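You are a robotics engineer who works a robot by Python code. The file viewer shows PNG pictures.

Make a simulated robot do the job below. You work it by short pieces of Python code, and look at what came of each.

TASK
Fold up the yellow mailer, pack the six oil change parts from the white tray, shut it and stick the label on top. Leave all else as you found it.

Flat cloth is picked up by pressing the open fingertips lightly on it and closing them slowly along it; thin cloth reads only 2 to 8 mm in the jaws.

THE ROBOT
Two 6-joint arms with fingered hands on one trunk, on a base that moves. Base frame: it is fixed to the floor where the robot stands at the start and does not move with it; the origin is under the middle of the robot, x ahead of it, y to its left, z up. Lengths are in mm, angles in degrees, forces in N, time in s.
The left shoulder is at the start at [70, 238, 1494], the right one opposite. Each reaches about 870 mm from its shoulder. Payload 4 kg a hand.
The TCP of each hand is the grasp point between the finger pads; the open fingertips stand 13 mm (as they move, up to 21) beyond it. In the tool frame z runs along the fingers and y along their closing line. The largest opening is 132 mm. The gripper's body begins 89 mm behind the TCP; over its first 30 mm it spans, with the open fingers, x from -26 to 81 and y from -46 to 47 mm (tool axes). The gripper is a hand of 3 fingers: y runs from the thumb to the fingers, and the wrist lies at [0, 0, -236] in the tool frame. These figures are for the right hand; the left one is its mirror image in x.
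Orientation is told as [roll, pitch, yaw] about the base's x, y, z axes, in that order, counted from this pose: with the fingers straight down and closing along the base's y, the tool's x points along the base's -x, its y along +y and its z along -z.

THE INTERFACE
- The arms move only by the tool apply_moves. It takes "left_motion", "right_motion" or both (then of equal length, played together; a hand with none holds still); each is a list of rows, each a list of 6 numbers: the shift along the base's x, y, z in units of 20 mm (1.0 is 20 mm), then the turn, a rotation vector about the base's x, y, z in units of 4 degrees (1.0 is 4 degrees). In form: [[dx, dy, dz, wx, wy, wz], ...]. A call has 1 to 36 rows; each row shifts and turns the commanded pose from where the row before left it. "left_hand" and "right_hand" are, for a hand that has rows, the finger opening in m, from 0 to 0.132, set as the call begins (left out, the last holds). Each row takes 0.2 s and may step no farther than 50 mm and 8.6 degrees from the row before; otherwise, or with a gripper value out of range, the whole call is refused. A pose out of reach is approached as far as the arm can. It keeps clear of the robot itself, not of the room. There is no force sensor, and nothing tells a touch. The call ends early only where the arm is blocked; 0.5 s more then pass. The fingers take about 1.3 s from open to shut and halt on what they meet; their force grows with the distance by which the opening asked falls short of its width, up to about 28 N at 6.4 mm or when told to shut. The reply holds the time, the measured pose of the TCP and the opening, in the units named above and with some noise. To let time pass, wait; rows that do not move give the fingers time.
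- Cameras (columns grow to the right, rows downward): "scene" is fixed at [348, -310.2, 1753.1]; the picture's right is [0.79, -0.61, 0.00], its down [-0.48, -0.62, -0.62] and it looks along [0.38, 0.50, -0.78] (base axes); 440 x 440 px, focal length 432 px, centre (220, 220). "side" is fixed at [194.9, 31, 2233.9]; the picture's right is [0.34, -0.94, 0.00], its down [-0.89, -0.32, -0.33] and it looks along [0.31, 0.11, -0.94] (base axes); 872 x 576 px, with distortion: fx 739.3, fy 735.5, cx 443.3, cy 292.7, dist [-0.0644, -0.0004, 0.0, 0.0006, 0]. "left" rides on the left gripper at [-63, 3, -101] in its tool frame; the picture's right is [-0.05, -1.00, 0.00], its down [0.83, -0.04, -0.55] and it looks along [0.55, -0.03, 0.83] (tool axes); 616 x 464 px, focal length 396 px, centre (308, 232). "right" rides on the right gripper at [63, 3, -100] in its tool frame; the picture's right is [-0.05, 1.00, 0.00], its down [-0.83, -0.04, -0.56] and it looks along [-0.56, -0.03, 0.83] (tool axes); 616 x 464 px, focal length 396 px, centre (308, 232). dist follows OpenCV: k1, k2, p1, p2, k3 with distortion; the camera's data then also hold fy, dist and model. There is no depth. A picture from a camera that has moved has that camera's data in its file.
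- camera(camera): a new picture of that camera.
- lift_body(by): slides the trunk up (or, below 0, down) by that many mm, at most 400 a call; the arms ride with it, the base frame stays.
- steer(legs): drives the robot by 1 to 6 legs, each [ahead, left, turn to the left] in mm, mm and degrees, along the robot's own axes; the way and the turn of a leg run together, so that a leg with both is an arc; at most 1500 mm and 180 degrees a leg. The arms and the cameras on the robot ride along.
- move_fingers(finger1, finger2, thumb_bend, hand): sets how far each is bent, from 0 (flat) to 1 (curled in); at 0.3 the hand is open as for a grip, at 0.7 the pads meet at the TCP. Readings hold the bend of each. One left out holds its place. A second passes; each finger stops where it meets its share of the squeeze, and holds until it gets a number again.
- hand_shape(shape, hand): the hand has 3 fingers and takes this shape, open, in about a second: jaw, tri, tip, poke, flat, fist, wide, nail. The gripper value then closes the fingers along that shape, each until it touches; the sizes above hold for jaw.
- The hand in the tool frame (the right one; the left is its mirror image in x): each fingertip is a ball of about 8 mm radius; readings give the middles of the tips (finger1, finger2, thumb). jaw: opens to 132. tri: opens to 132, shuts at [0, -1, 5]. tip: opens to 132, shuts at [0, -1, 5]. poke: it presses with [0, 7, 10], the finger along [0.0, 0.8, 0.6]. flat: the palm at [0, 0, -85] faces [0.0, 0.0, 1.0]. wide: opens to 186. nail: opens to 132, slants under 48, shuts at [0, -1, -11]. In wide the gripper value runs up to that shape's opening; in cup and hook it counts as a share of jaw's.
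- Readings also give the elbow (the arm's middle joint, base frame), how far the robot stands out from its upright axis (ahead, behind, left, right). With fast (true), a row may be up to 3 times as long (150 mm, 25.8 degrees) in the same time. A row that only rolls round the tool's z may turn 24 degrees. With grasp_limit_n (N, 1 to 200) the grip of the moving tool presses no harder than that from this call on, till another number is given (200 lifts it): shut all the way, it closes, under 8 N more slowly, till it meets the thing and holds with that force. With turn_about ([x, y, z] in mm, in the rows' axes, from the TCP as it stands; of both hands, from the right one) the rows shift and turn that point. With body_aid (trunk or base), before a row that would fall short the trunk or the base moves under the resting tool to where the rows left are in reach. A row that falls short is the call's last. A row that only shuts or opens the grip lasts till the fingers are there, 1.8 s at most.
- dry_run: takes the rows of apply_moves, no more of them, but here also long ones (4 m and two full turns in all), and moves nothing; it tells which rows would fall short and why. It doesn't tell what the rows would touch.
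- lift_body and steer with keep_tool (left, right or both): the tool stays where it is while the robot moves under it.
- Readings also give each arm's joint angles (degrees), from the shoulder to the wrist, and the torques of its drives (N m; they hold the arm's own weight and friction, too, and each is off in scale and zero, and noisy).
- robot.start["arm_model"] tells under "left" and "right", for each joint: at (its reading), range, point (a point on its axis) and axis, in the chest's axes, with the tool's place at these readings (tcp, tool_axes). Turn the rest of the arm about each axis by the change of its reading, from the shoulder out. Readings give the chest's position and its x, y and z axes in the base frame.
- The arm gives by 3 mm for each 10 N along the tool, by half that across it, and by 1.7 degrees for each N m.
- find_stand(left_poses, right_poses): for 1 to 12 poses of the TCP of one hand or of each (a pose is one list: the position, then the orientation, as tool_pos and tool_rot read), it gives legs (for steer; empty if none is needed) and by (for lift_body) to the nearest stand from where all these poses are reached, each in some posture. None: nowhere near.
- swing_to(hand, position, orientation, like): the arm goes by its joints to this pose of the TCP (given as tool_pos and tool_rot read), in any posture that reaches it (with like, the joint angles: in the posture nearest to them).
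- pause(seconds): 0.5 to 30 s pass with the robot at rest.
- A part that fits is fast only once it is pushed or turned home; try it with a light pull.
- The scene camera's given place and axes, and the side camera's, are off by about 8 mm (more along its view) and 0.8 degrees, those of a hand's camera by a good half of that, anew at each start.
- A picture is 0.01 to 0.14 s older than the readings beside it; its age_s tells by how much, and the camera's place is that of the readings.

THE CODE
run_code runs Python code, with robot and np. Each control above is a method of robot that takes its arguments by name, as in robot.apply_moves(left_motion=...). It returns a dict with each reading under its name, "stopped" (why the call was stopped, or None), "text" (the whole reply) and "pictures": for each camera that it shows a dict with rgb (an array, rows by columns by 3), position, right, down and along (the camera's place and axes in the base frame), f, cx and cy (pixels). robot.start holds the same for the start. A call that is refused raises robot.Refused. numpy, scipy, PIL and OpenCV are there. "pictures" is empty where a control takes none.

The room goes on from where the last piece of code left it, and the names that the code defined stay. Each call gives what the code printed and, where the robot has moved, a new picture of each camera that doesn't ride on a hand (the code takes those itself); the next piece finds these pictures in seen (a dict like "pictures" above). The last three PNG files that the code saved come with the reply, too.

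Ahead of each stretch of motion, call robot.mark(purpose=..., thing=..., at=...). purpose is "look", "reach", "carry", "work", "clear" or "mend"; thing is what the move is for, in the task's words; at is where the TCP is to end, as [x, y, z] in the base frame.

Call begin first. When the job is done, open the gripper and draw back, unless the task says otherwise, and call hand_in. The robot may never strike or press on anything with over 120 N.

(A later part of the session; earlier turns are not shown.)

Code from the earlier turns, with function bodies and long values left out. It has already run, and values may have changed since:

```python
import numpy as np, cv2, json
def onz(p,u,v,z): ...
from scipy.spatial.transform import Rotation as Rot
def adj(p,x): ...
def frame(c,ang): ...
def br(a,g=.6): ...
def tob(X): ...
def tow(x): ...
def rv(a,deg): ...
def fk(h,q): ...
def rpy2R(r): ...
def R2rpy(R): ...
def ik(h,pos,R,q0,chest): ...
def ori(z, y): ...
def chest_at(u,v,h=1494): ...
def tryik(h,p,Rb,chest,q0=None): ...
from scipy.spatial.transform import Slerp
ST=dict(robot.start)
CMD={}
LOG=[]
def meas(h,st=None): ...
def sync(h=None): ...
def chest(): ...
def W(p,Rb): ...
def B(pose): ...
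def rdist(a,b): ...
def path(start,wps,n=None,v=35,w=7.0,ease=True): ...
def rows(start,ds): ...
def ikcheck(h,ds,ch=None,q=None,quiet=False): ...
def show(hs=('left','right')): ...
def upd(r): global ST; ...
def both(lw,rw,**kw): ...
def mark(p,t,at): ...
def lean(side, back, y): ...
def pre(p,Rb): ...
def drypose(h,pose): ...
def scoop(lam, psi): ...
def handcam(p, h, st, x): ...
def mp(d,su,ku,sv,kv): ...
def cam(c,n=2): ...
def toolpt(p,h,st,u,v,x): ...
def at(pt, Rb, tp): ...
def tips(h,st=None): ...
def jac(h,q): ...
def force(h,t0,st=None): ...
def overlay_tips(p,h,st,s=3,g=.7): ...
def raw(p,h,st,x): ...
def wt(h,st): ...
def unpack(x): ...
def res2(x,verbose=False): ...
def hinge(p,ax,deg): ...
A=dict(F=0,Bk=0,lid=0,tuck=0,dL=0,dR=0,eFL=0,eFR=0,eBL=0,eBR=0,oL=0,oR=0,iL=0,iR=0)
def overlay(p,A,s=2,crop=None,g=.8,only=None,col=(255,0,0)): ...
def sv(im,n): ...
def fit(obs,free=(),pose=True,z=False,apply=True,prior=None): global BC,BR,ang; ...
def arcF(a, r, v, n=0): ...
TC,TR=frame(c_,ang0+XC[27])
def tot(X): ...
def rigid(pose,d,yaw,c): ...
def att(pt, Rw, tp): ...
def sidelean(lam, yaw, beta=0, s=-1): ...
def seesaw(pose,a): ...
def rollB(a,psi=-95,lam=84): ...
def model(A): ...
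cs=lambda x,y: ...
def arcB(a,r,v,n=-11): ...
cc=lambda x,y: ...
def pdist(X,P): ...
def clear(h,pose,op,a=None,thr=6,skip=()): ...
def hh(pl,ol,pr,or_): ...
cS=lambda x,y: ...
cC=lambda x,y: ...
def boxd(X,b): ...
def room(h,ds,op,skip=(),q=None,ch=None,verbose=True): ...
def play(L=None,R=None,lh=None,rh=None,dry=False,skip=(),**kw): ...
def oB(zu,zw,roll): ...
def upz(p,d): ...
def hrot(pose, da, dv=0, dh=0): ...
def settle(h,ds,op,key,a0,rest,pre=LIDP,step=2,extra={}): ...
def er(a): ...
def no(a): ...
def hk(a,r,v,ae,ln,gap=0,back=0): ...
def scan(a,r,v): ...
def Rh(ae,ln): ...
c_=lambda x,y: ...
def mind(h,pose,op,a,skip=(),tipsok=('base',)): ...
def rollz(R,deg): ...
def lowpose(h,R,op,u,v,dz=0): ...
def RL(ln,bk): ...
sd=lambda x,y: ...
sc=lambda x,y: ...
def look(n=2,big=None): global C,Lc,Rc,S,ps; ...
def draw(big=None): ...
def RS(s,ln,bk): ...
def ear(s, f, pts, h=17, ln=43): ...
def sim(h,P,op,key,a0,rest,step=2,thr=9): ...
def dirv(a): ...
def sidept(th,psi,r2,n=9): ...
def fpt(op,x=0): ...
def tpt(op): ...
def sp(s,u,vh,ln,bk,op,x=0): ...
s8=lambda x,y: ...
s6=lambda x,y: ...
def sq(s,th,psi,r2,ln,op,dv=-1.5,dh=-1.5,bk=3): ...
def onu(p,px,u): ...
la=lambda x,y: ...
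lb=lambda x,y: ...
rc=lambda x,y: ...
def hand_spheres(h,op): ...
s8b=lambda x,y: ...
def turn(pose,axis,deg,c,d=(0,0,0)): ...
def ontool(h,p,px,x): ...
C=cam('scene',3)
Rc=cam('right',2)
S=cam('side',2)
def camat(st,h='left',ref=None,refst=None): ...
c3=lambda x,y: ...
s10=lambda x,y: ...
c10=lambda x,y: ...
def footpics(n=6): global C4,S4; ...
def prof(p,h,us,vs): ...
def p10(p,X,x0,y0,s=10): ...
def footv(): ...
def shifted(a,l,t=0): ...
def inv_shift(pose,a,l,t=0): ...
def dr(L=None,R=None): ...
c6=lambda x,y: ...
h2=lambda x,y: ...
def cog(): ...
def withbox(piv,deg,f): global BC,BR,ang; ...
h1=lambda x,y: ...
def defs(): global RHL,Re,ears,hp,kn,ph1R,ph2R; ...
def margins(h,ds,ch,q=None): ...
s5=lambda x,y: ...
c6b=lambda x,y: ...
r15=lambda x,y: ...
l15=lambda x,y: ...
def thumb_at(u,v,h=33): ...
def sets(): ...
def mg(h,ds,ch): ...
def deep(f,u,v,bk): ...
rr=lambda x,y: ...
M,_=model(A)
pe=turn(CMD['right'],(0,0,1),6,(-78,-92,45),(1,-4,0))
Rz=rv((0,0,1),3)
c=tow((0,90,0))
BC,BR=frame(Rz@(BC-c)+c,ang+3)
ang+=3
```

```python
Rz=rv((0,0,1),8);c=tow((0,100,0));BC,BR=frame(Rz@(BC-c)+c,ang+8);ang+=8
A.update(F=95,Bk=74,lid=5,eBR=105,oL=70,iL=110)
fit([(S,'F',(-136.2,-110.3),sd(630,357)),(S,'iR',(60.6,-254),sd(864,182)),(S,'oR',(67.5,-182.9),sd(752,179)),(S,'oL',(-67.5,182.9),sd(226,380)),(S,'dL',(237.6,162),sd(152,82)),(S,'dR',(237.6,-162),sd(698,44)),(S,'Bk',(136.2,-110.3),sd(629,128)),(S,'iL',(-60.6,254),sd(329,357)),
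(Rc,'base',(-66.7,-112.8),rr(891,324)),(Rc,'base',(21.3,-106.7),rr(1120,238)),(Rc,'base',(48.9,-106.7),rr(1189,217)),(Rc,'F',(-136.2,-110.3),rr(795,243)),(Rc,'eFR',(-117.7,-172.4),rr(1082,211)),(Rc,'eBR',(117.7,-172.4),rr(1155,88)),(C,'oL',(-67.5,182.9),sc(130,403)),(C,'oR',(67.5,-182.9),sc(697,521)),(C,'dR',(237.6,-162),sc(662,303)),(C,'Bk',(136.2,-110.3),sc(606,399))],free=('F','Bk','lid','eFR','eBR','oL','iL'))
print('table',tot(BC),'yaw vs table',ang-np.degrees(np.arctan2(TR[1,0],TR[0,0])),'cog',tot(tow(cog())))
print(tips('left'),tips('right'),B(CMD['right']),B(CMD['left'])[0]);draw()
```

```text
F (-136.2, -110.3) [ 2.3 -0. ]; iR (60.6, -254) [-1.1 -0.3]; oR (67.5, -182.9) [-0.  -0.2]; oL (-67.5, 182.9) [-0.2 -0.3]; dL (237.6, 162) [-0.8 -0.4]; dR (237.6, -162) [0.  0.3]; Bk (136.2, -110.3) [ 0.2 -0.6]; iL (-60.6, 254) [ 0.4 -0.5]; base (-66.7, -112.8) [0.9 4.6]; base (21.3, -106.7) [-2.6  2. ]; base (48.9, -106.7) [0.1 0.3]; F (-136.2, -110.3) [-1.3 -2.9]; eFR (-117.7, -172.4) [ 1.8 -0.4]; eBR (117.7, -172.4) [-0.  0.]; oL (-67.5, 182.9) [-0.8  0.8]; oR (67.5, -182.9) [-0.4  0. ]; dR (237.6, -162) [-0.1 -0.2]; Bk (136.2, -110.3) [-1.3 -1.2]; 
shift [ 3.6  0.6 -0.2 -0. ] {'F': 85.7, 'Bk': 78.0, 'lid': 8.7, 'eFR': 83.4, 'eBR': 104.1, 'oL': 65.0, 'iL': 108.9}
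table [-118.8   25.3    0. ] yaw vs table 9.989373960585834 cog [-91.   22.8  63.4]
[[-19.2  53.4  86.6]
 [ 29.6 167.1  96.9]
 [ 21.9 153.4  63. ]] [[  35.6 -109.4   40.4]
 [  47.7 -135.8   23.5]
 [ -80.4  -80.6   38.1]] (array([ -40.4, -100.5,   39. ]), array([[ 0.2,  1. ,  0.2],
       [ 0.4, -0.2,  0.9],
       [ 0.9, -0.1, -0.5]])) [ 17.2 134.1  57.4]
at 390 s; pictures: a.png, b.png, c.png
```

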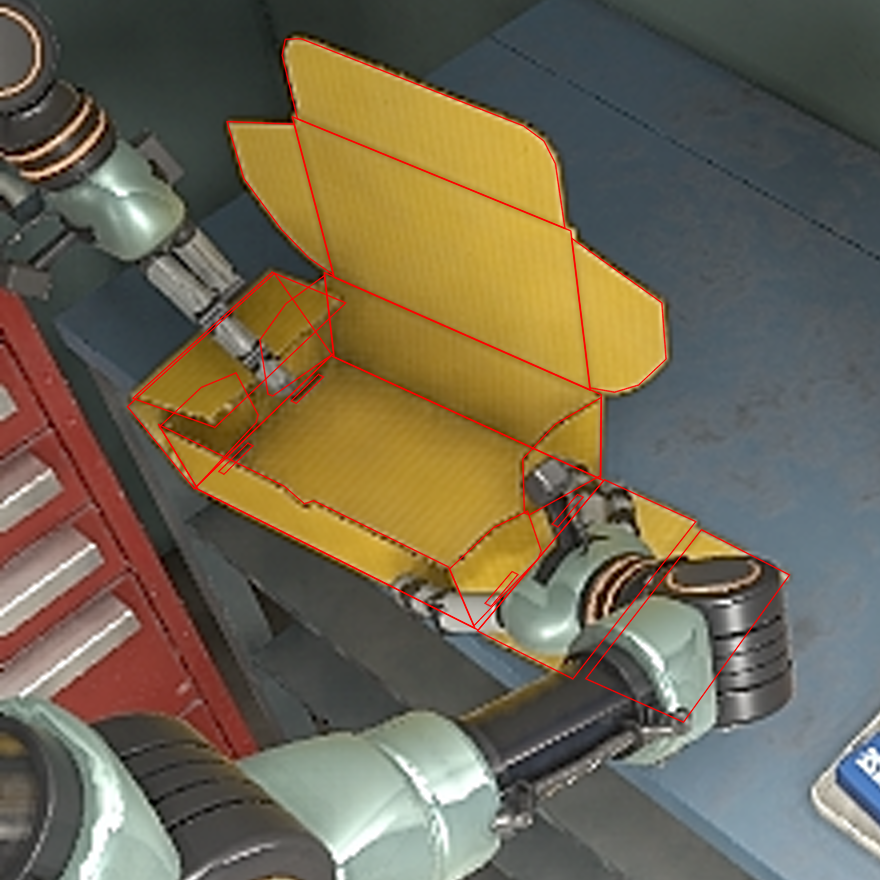

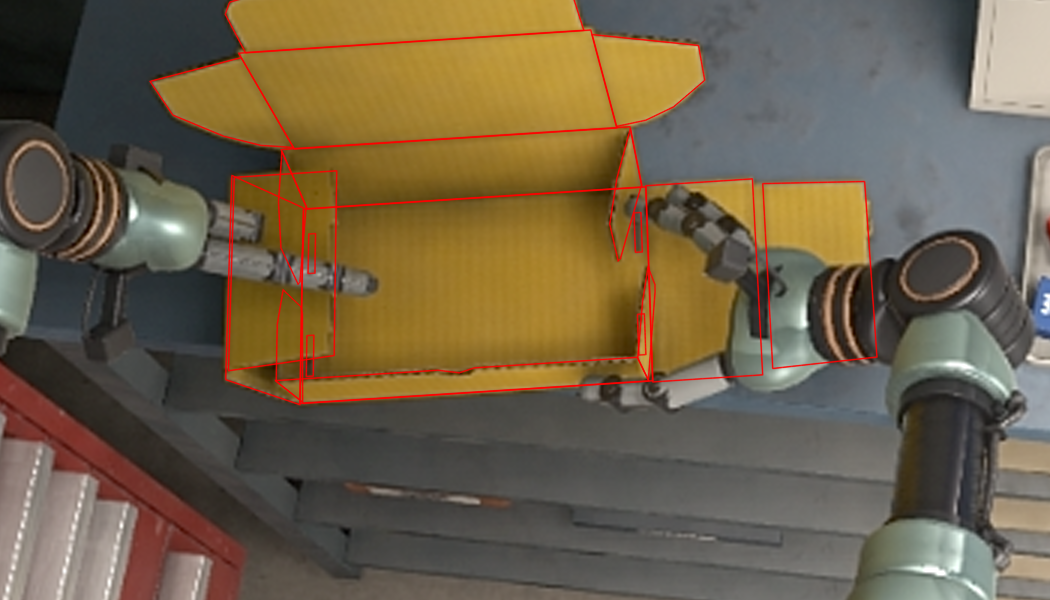

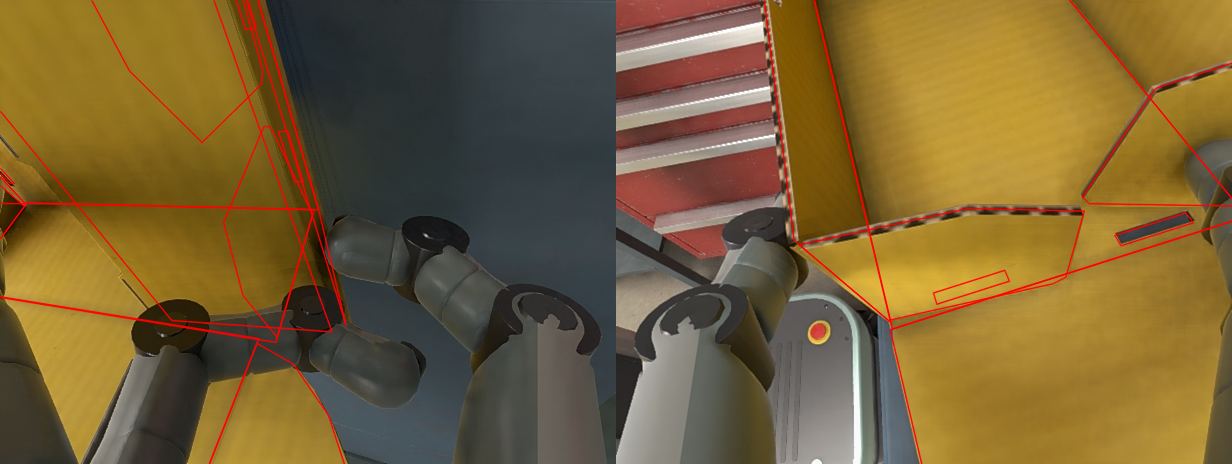

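```python
A.update(eBR=88,Bk=79,oL=50,iL=112)
la=turn(CMD['left'],(0,0,1),0,(0,0,0),(-4,16,14));lb=turn(CMD['left'],(0,0,1),0,(0,0,0),(-20,6,72))
ra=turn(CMD['right'],(0,0,1),0,(0,0,0),(-2,-34,2))
RVv=rollz(lean(-62,2,(1,0,0)),7);rb=W((2,-140,41),RVv);rc=W((2,-104,39),RVv)
RHL=lean(36,9,(1,0,0));hp=lowpose('left',RHL,0,10,6)[0]
m2=W((-14,62,122),Slerp([0,1],Rot.from_matrix([B(lb)[1],RHL]))(.5).as_matrix());m1=W((-6,14,76),lean(37,10,(1,0,0)))
L1,R1=both([la,lb],[ra],v=20)
L2=path(lb,[m2,m1],v=24,w=8.3);R2=path(ra,[rb],n=8)
L3=path(m1,[upz(hp,6),(*upz(hp,-17),8)],v=18)
print([clear('left',d,op,thr=7) for d,op in zip(L2,[60]*5+[30]+[0]*20)],[clear('left',d,0,thr=7) for d in L3[:4]],[clear('right',d,176,thr=5) for d in R2+[rc]])
play(L=L1+L2+L3,R=R1+R2+[rb]*len(L3),dry=True);print(margins('right',[rb,rc],chest()))
```

```text
[[], [], [], [], [], [], [], [], [], [], [], [], [], [], []] [[], [], [], ['base:Btip 3', 'table:Btip 5']] [[], [], [], [], [], [], [], [], ['F:T2 4', 'eFR:T2 4']]
left room {}
right room {}
left rows 28 ik err 0.0 margin 2 maxstep 7 end q [  6.  -7.   0.  69.  30. -64.   1.] []
right rows 28 ik err 9.7 margin 9 maxstep 14 end q [ 40.   5.   0.  11.  64. -81. -35.] [(11, 2), (12, 7), (13, 10), (14, 10), (15, 10), (16, 10), (17, 10), (18, 10)]
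right hand would fall short: row 13 (row 13: the arm is stretched; short by 8.0 mm and 1.0 degrees; the last pose is in reach with the trunk moved by -100.0 mm; with body_aid the robot looks for a place from which the rows are in reach)

[-10, -7]
at 390 s; pictures: scene, side
```

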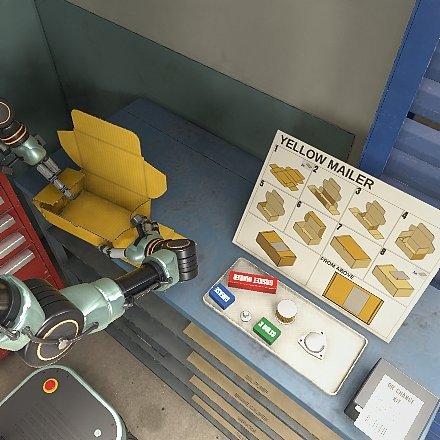

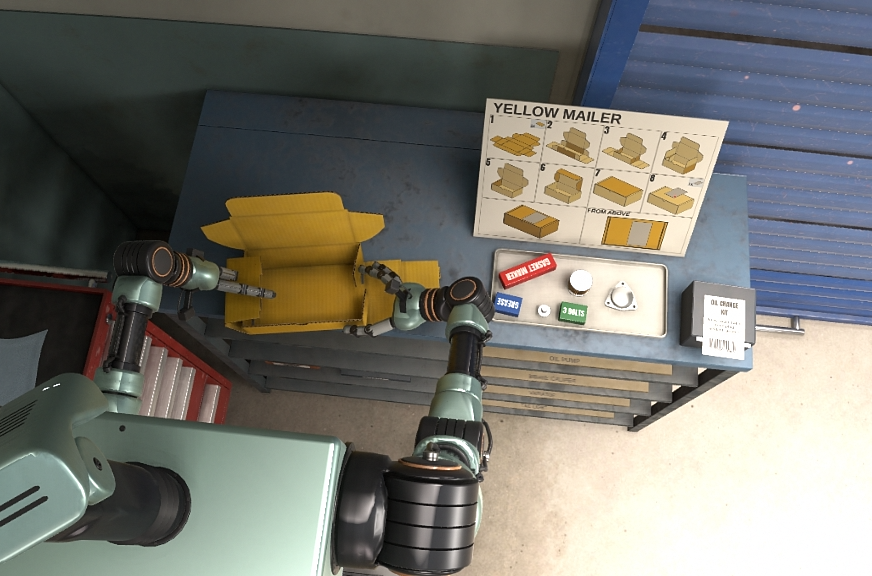

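```python
RVv=rollz(lean(-54,4,(1,0,0)),6);rb=W((2,-138,40),RVv);rc=W((2,-102,37),RVv)
R2=path(ra,[rb],n=8);print(margins('right',[rb,rc],chest()),ik('right',*rc,ST['right_joint angles'],chest())[0].round(),clear('right',rc,176,thr=8),clear('right',rc,140,{'F':91,'Bk':91},thr=8))
print([ (B(rc)[0]+B(rc)[1]@np.array(t)).round() for t in((12,76,5),(-12,96,-9),(0,-77,4))])
if play(L=L1+L2+L3,R=R1+R2+[rb]*len(L3),dry=True):
    mark('mend','yellow mailer: hold its floor down again',hp[0])
    play(L=L1,R=R1,rh=176)
    play(L=L2[:6],R=R2[:6],lh=40);print(ST['left_fingertips'],ST['right_fingertips'])
    play(L=L2[6:]+L3[:1],R=R2[6:],lh=0);print(ST['left_width']);look(2)
```

```text
[np.float64(13.0), np.float64(9.6)] [ 28.   0.   0.  36.  55. -80. -21.] ['F:T2 1', 'Bk:A2 5', 'dR:A1 5', 'eFR:T2 1', 'eBR:A2 5'] ['F:T2 -8', 'Bk:A2 -2', 'dR:A1 4', 'eFR:T2 -8', 'eBR:A2 -2']
[array([ 79., -98.,  39.]), array([  96., -125.,   27.]), array([-74., -91.,  39.])]
left room {}
right room {}
left rows 28 ik err 0.0 margin 2 maxstep 7 end q [  6.  -7.   0.  69.  30. -64.   1.] []
right rows 28 ik err 0.0 margin 13 maxstep 3 end q [ 30.   4.   0.  33.  57. -82. -23.] []
every row is in reach

[[-11.9, 30.5, 5.5], [12.0, 27.7, 5.8], [-0.2, -47.4, 4.0]] [[12.2, 95.7, -9.2], [-12.0, 96.3, -8.8], [-0.8, -96.8, -11.3]]
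0.2
at 396 s; pictures: scene, side, a.png, b.png, c.png
```

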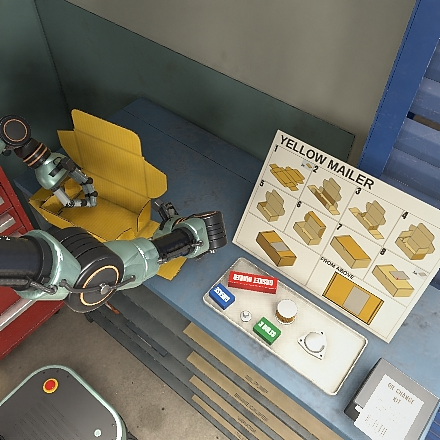

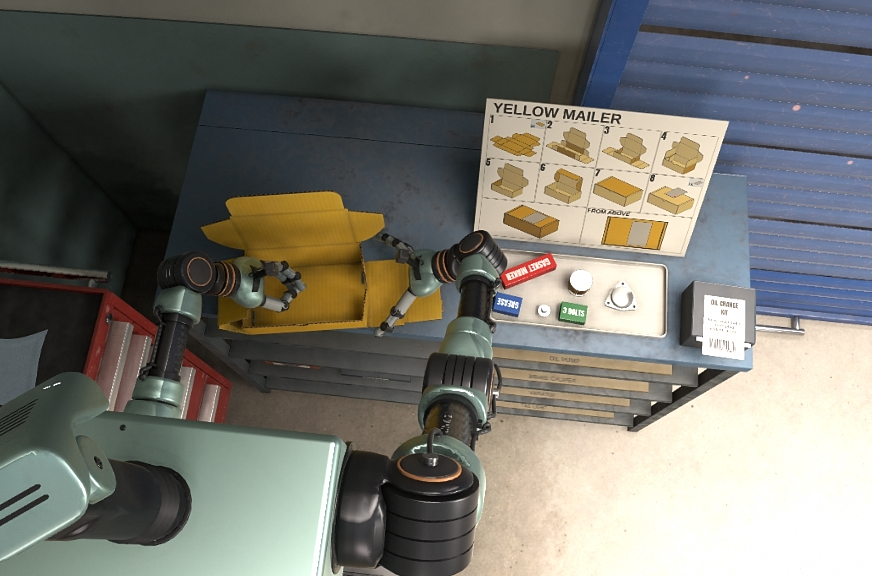

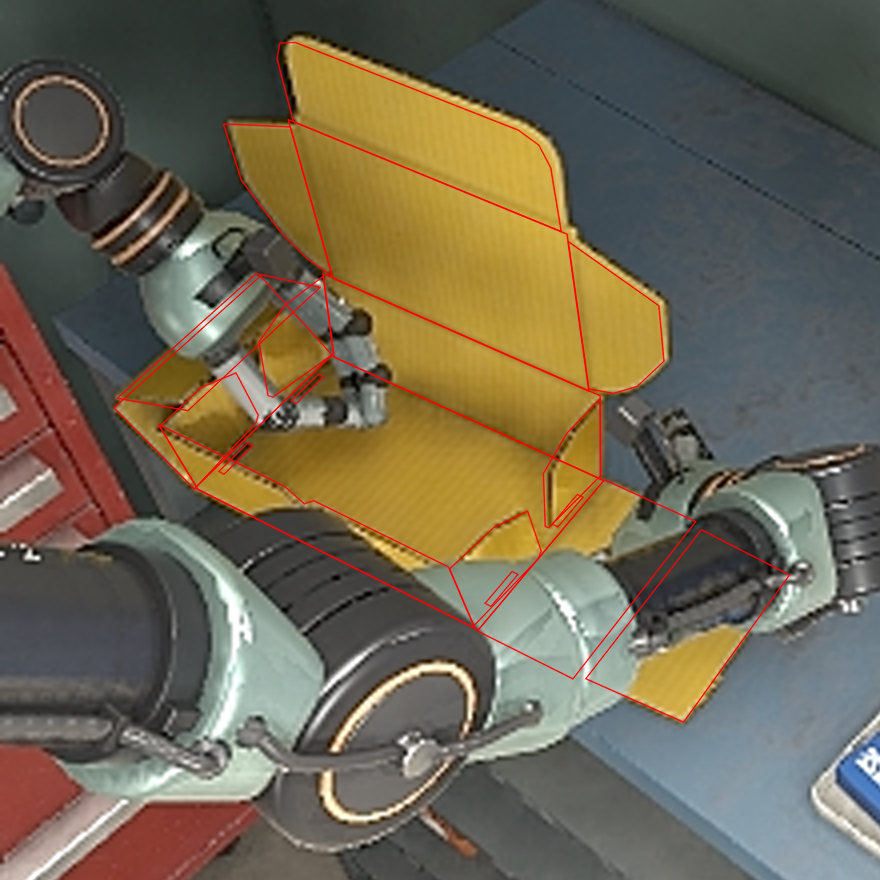

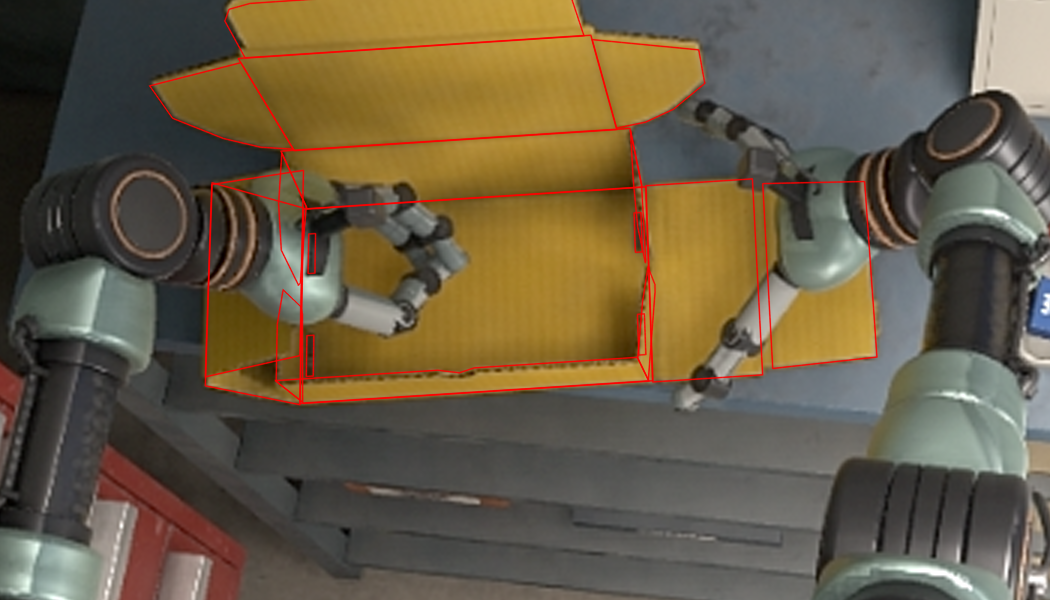

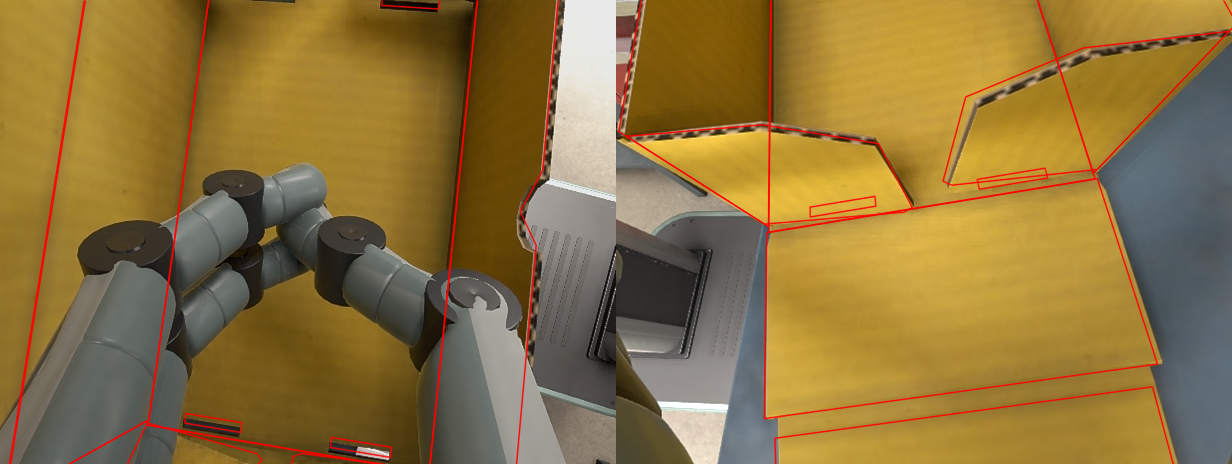

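```python
import inspect,linecache
look(1)
print(len(L3)); print(A)
```

```text
7
{'F': np.float64(85.6787002977724), 'Bk': 79, 'lid': np.float64(8.74873945436974), 'tuck': 0, 'dL': 0, 'dR': 0, 'eFL': 90, 'eFR': np.float64(83.40082529882763), 'eBL': 90, 'eBR': 88, 'oL': 50, 'oR': 0, 'iL': 112, 'iR': 0, 'pitch': 0, 'roll': 0, 'dz': 0}
at 396 s; pictures: a.png, b.png, c.png
```

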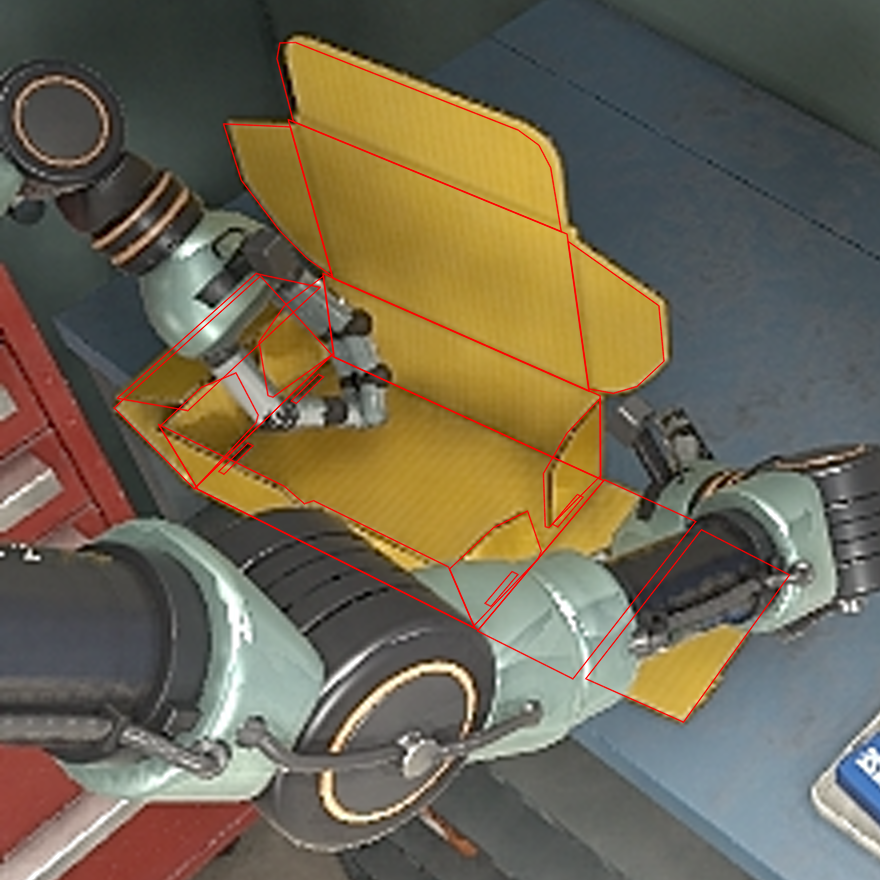

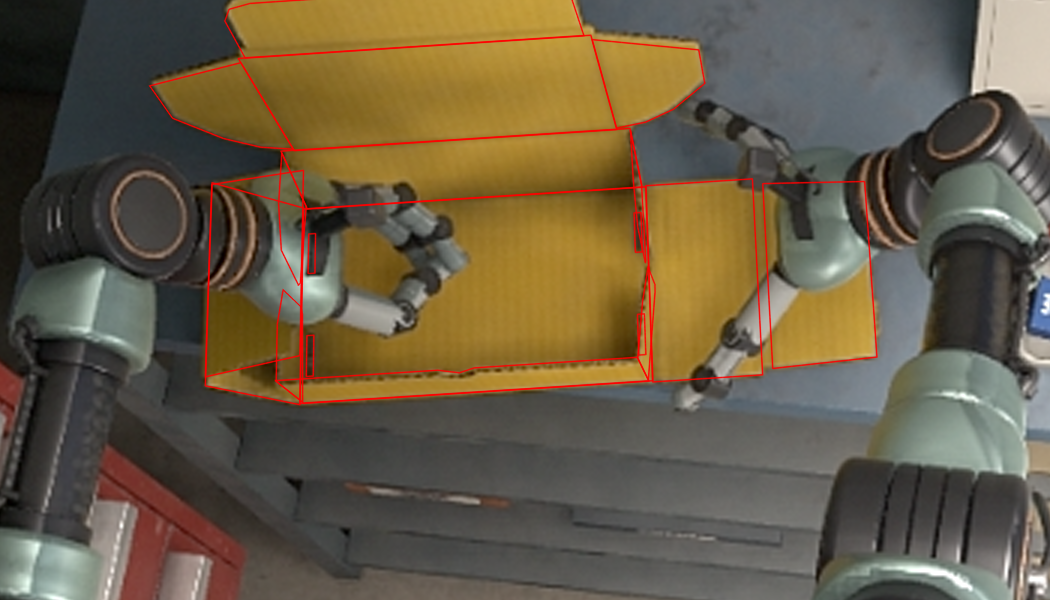

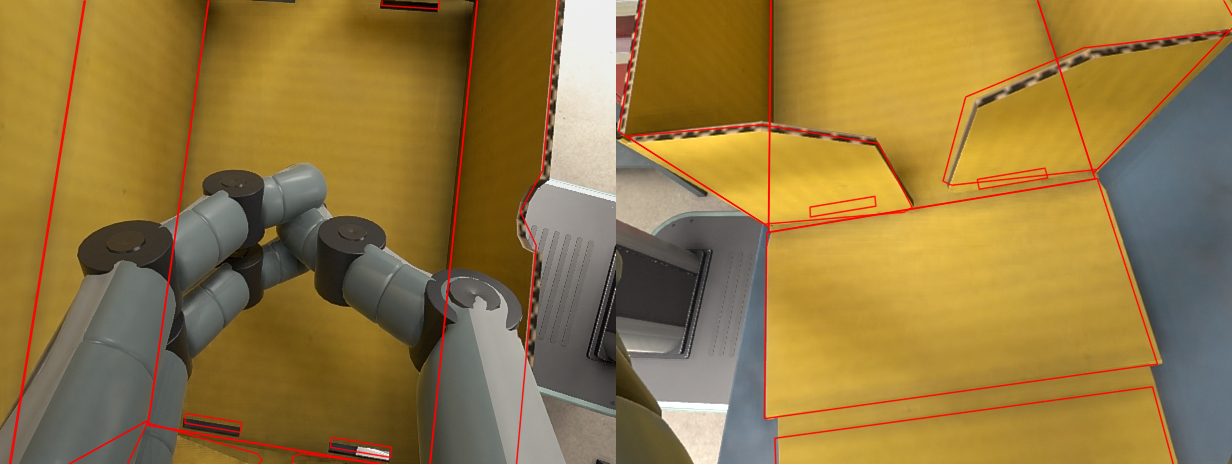

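```python
ks=sorted([k for k in linecache.cache if str(k).startswith('code') or 'code' in str(k)[:6]],key=lambda s:(len(s),s))
print(ks[-5:],len(ks))
show();print(tips('right'),ST['right_fingertips'],ST['right_bend']);print(tips('left'))
for p in L3: print(B(p)[0])
print(B(rb)[0],B(rc)[0])
import re
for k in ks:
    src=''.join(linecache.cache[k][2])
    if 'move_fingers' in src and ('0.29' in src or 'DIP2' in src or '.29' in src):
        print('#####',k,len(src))
```

```text
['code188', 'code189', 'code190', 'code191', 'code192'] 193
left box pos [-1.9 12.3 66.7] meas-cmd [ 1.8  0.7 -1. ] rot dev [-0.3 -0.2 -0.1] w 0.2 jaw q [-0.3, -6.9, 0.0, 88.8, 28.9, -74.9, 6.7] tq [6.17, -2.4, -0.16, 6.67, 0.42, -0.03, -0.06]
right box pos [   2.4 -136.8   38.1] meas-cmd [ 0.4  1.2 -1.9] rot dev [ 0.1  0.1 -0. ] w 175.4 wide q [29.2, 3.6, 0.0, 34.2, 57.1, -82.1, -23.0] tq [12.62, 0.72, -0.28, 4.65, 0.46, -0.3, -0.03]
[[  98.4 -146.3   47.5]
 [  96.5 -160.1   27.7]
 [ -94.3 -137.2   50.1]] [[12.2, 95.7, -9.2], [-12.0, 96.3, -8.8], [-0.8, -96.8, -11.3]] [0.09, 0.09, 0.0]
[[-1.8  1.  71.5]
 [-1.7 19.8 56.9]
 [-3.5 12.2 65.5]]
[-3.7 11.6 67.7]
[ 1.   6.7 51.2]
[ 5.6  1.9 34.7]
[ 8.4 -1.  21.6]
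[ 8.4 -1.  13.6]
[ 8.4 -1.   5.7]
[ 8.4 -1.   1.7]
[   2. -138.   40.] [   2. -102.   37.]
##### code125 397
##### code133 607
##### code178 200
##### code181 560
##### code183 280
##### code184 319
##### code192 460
at 396 s; pictures: none, as the robot has not moved
```

```python
for dv in (-102,-104,-106):
    r_=W((2,dv,37),RVv);print(dv,[ (B(r_)[0]+B(r_)[1]@np.array(t)).round() for t in((12,76,5),(-12,96,-9),(0,-77,4))])
for ro in (6,4,2,0):
    R_=rollz(lean(-54,4,(1,0,0)),ro);r_=W((2,-104,37),R_);print(ro,[ (B(r_)[0]+B(r_)[1]@np.array(t)).round() for t in((12,76,5),(-12,96,-9),(0,-77,4))],margins('right',[r_],chest()))
```

```text
-102 [array([ 79., -98.,  39.]), array([  96., -125.,   27.]), array([-74., -91.,  39.])]
-104 [array([  79., -100.,   39.]), array([  96., -127.,   27.]), array([-74., -93.,  39.])]
-106 [array([  79., -102.,   39.]), array([  96., -129.,   27.]), array([-74., -95.,  39.])]
6 [array([  79., -100.,   39.]), array([  96., -127.,   27.]), array([-74., -93.,  39.])] [np.float64(9.7)]
4 [array([ 79., -99.,  41.]), array([  96., -125.,   29.]), array([-75., -95.,  37.])] [np.float64(9.7)]
2 [array([ 79., -97.,  43.]), array([  97., -123.,   32.]), array([-75., -97.,  35.])] [np.float64(9.7)]
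0 [array([ 78., -95.,  46.]), array([  98., -122.,   35.]), array([-75., -98.,  33.])] [np.float64(9.7)]
at 396 s; pictures: none, as the robot has not moved
```

```python
rc=turn(W((2,-103,37),RVv),(0,0,1),2.3,(2,-103,37))
print([ (B(rc)[0]+B(rc)[1]@np.array(t)).round() for t in((12,76,5),(-12,96,-9),(0,-77,4))],margins('right',[rc],chest()),clear('right',rc,176,thr=8))
Ld=L3[1:];Rd=path(CMD['right'],[rc],n=len(Ld))
if play(L=Ld,R=Rd,dry=True):
    tl0=np.array(ST['left_joint torques'])
    mark('mend','yellow mailer: hold its floor down again',hp[0])
    play(L=Ld,R=Rd)
    show();print(tips('left'),tips('right'),force('left',tl0));look(2)
```

```text
[array([ 79., -96.,  39.]), array([  97., -123.,   27.]), array([-75., -96.,  39.])] [np.float64(9.5)] ['F:T2 4', 'Bk:A2 4', 'dR:A1 4', 'eFR:T2 4', 'eBR:A2 4']
left room {}
right room {}
left rows 6 ik err 0.0 margin 2 maxstep 5 end q [  6.  -7.   0.  69.  30. -64.   1.] []
right rows 6 ik err 0.0 margin 10 maxstep 1 end q [ 31.   0.   0.  31.  54. -80. -24.] []
every row is in reach

left box pos [14.9 -2.9 16.5] meas-cmd [ 6.5 -1.9 14.8] rot dev [-0.3 -0.6  0.5] w 0.2 jaw q [6.1, -7.3, 0.0, 71.8, 29.6, -65.4, 2.5] tq [-4.51, 3.61, -0.16, -5.08, -3.19, -1.27, -0.09]
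right box pos [   1.1 -102.3   39. ] meas-cmd [-0.9  0.7  2. ] rot dev [-0.  -0.2 -0. ] w 175.4 wide q [30.3, 0.2, 0.0, 32.2, 54.1, -80.9, -23.3] tq [12.89, -1.03, -0.19, 4.0, 0.42, -0.2, -0.07]
[[ 15.1 -14.3  21.1]
 [  9.5   8.7   9.8]
 [ 14.5  -2.3  16.2]] [[  97.3 -107.9   48.9]
 [  96.  -121.8   29.1]
 [ -95.6 -106.5   50.5]] [ 0.5 -0.7 28.1]
at 399 s; pictures: scene, side, a.png, b.png, c.png
```

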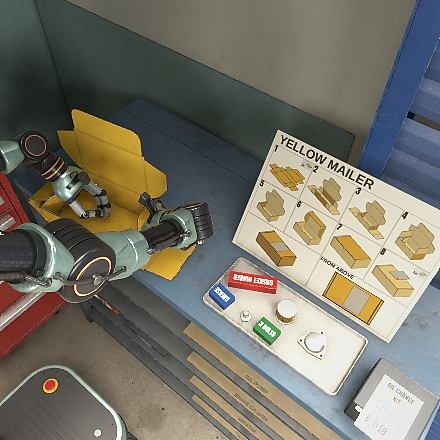

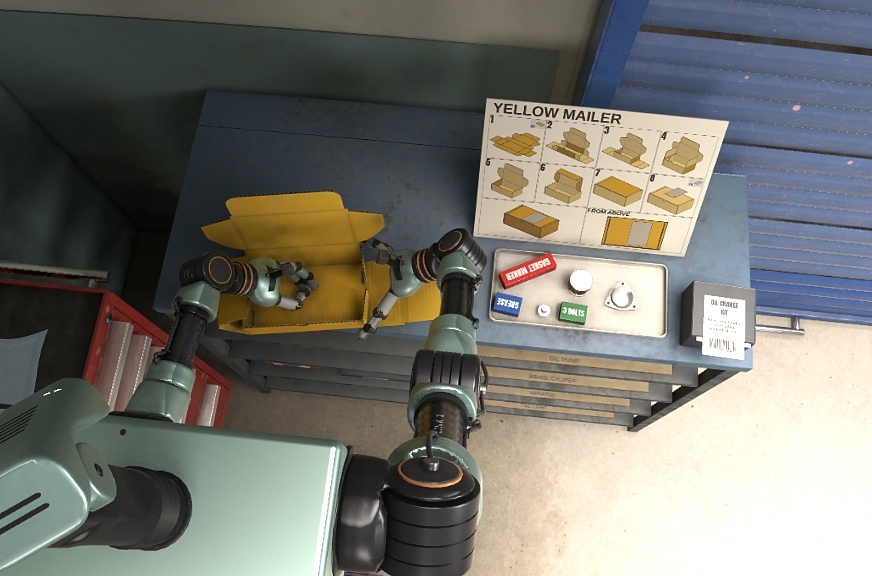

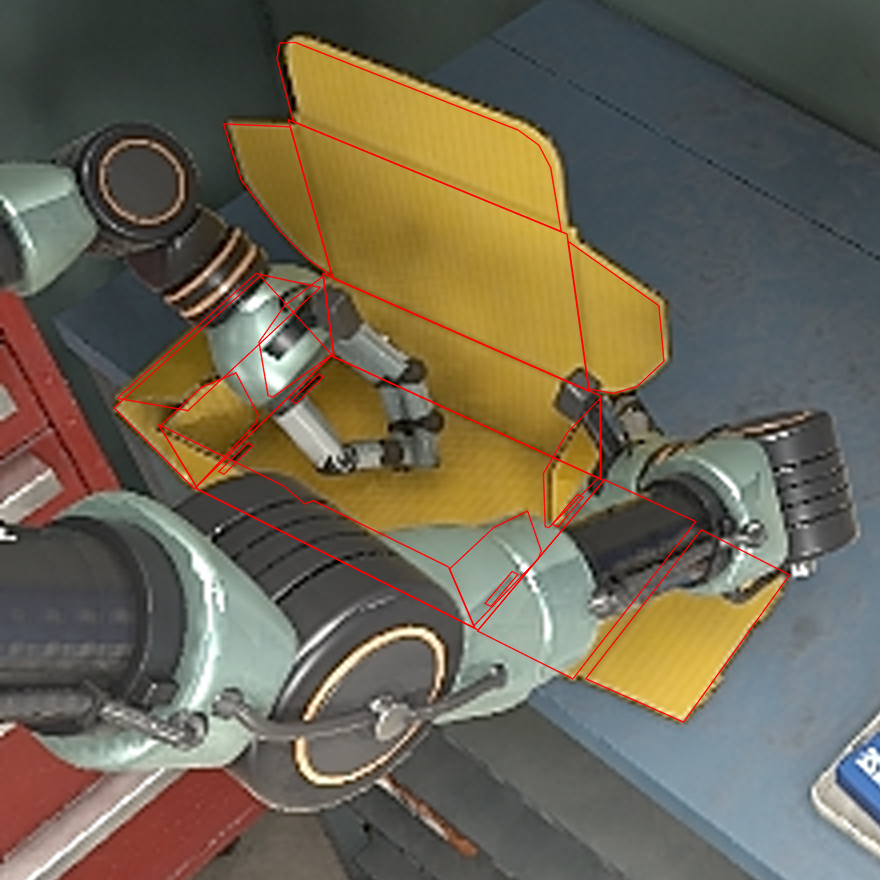

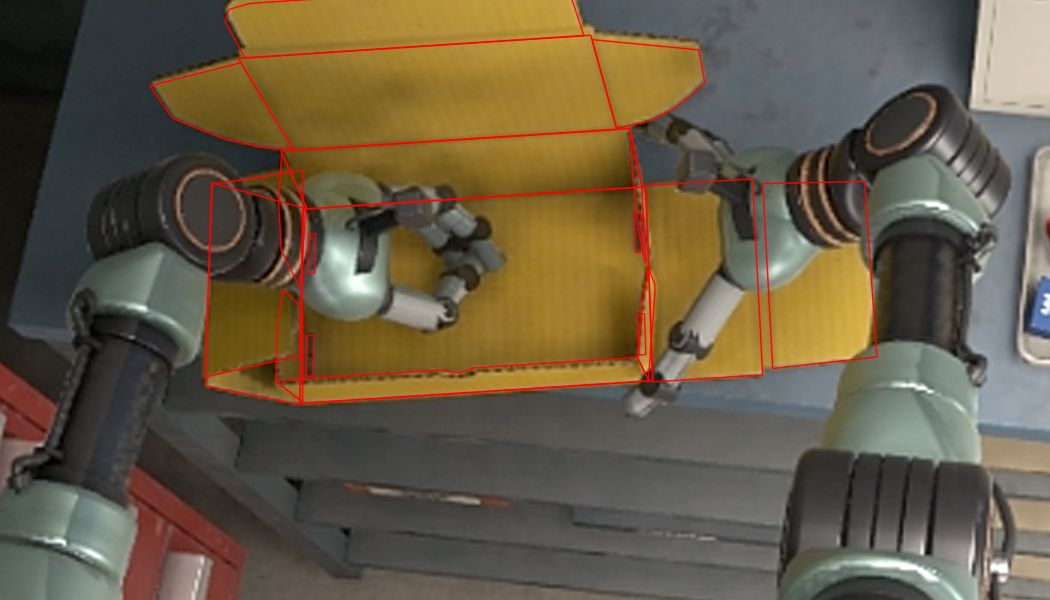

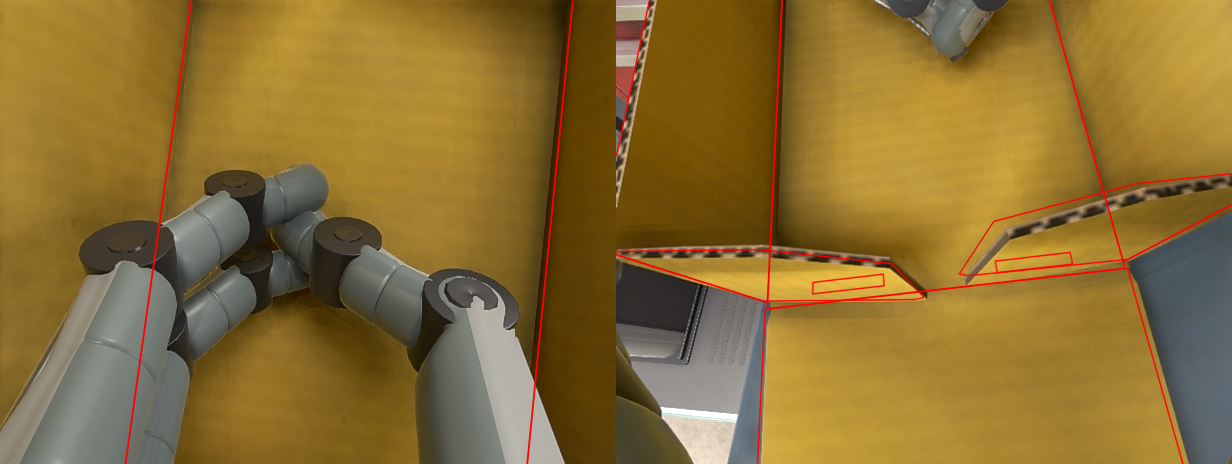

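```python
mark('mend','yellow mailer: hold front and back wall upright',rc[0])
r=upd(robot.move_fingers(finger1=0.29,thumb_bend=0.29,hand='right'))
print(tips('right'),ST['right_fingertips'],ST['right_bend']);A.update(F=92,Bk=92,lid=8);look(3)
```

```text
[[  76.1  -97.8   40.5]
 [  97.8 -124.5   29.1]
 [ -75.7  -98.4   41.9]] [[11.1, 72.5, 5.8], [-12.0, 96.3, -8.8], [-0.1, -78.9, 2.5]] [0.31, 0.09, 0.16]
at 400 s; pictures: scene, side, a.png, b.png, c.png
```

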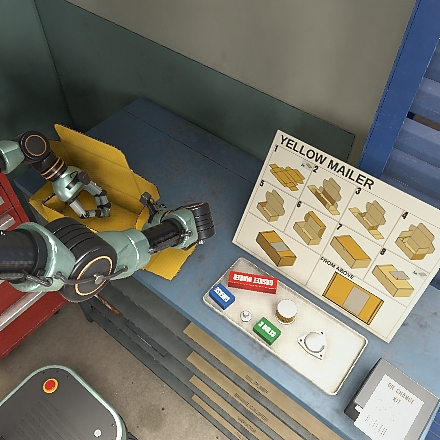

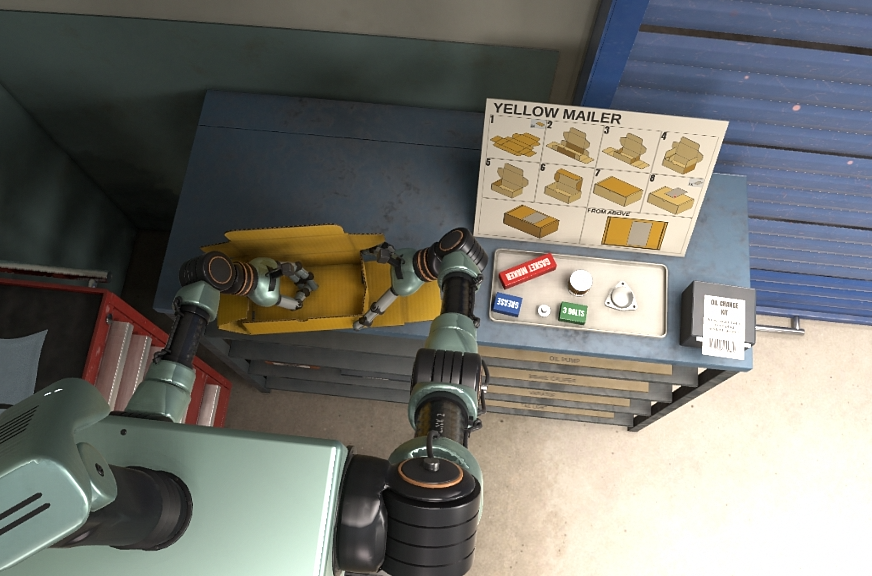

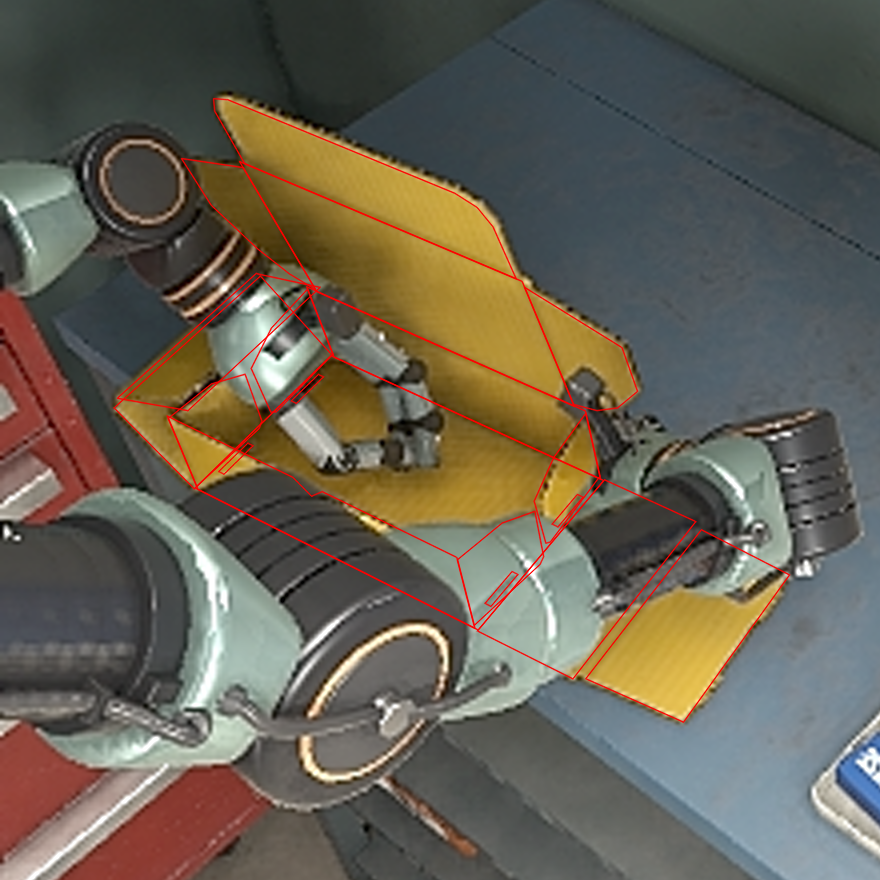

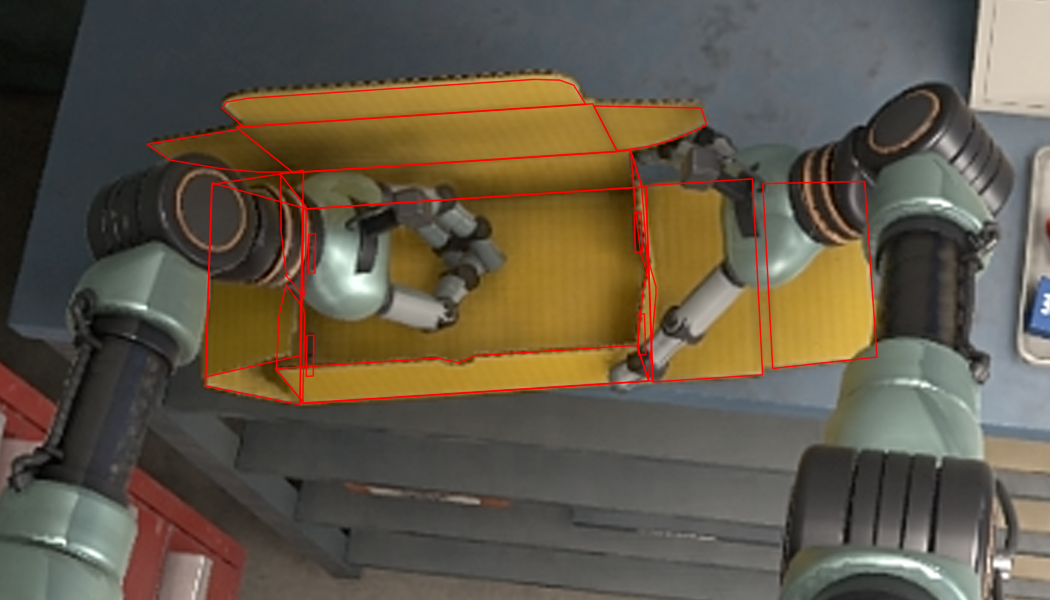

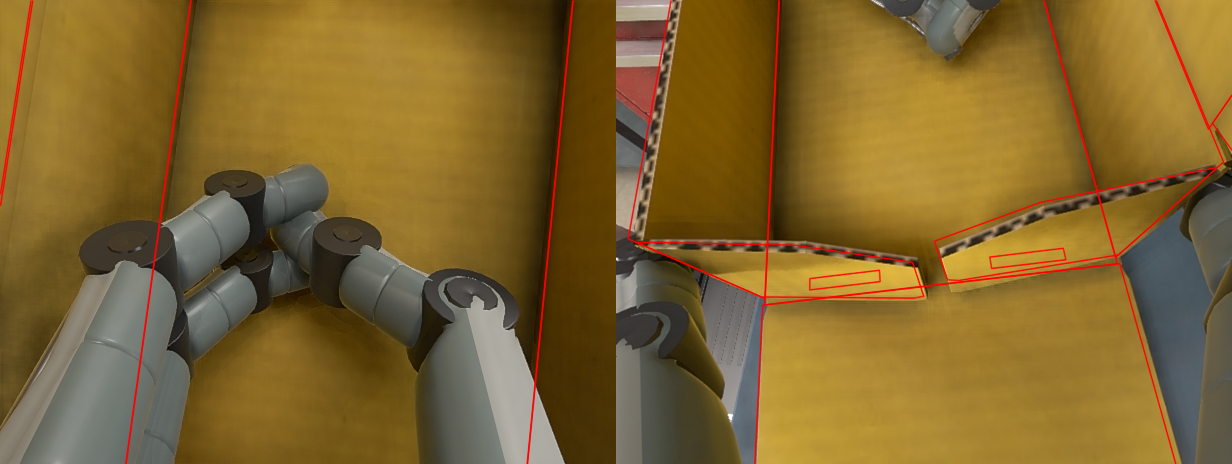

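```python
A.update(F=91,Bk=91.5,lid=8)
RPs=RS(1,17,14)
m1=W((-8,14,76),lean(37,12,(1,0,0)))
La=path(CMD['left'],[upz(hp,4),m1],v=20)
print([clear('left',d,0,thr=7) for d in La[1:]])
# planned new box pose
PIV=np.array((0,45,0.));DY=-15.5
def newbox(f): return withbox(PIV,DY,f)
if play(L=La,dry=True):
    mark('mend','left inner wall of the mailer',m1[0])
    play(L=La);show();print(tips('right'));look(2)
```

```text
[[], [], [], []]
left room {}
left rows 5 ik err 0.0 margin 2 maxstep 6 end q [ -2.  -7.   0.  91.  29. -75.   8.] []
every row is in reach

left box pos [-7.5 15.6 77.4] meas-cmd [0.5 1.6 1.4] rot dev [ 0.1 -0.1  0.2] w 0.2 jaw q [-2.8, -7.5, 0.0, 93.0, 27.8, -74.9, 7.6] tq [6.69, -1.67, -0.12, 6.3, 0.57, 0.14, -0.07]
right box pos [   3.6 -101.1   39.1] meas-cmd [1.6 1.9 2.1] rot dev [ 0.1 -0.2 -0.1] w 136.2 fingers q [30.2, 0.1, 0.0, 32.6, 54.1, -81.0, -23.2] tq [11.59, -0.24, -0.16, 3.78, 0.0, -0.2, 0.0]
[[  76.8  -94.    40.5]
 [  98.6 -120.6   29. ]
 [ -75.2  -95.    42. ]]
at 401 s; pictures: scene, side, a.png, b.png, c.png
```

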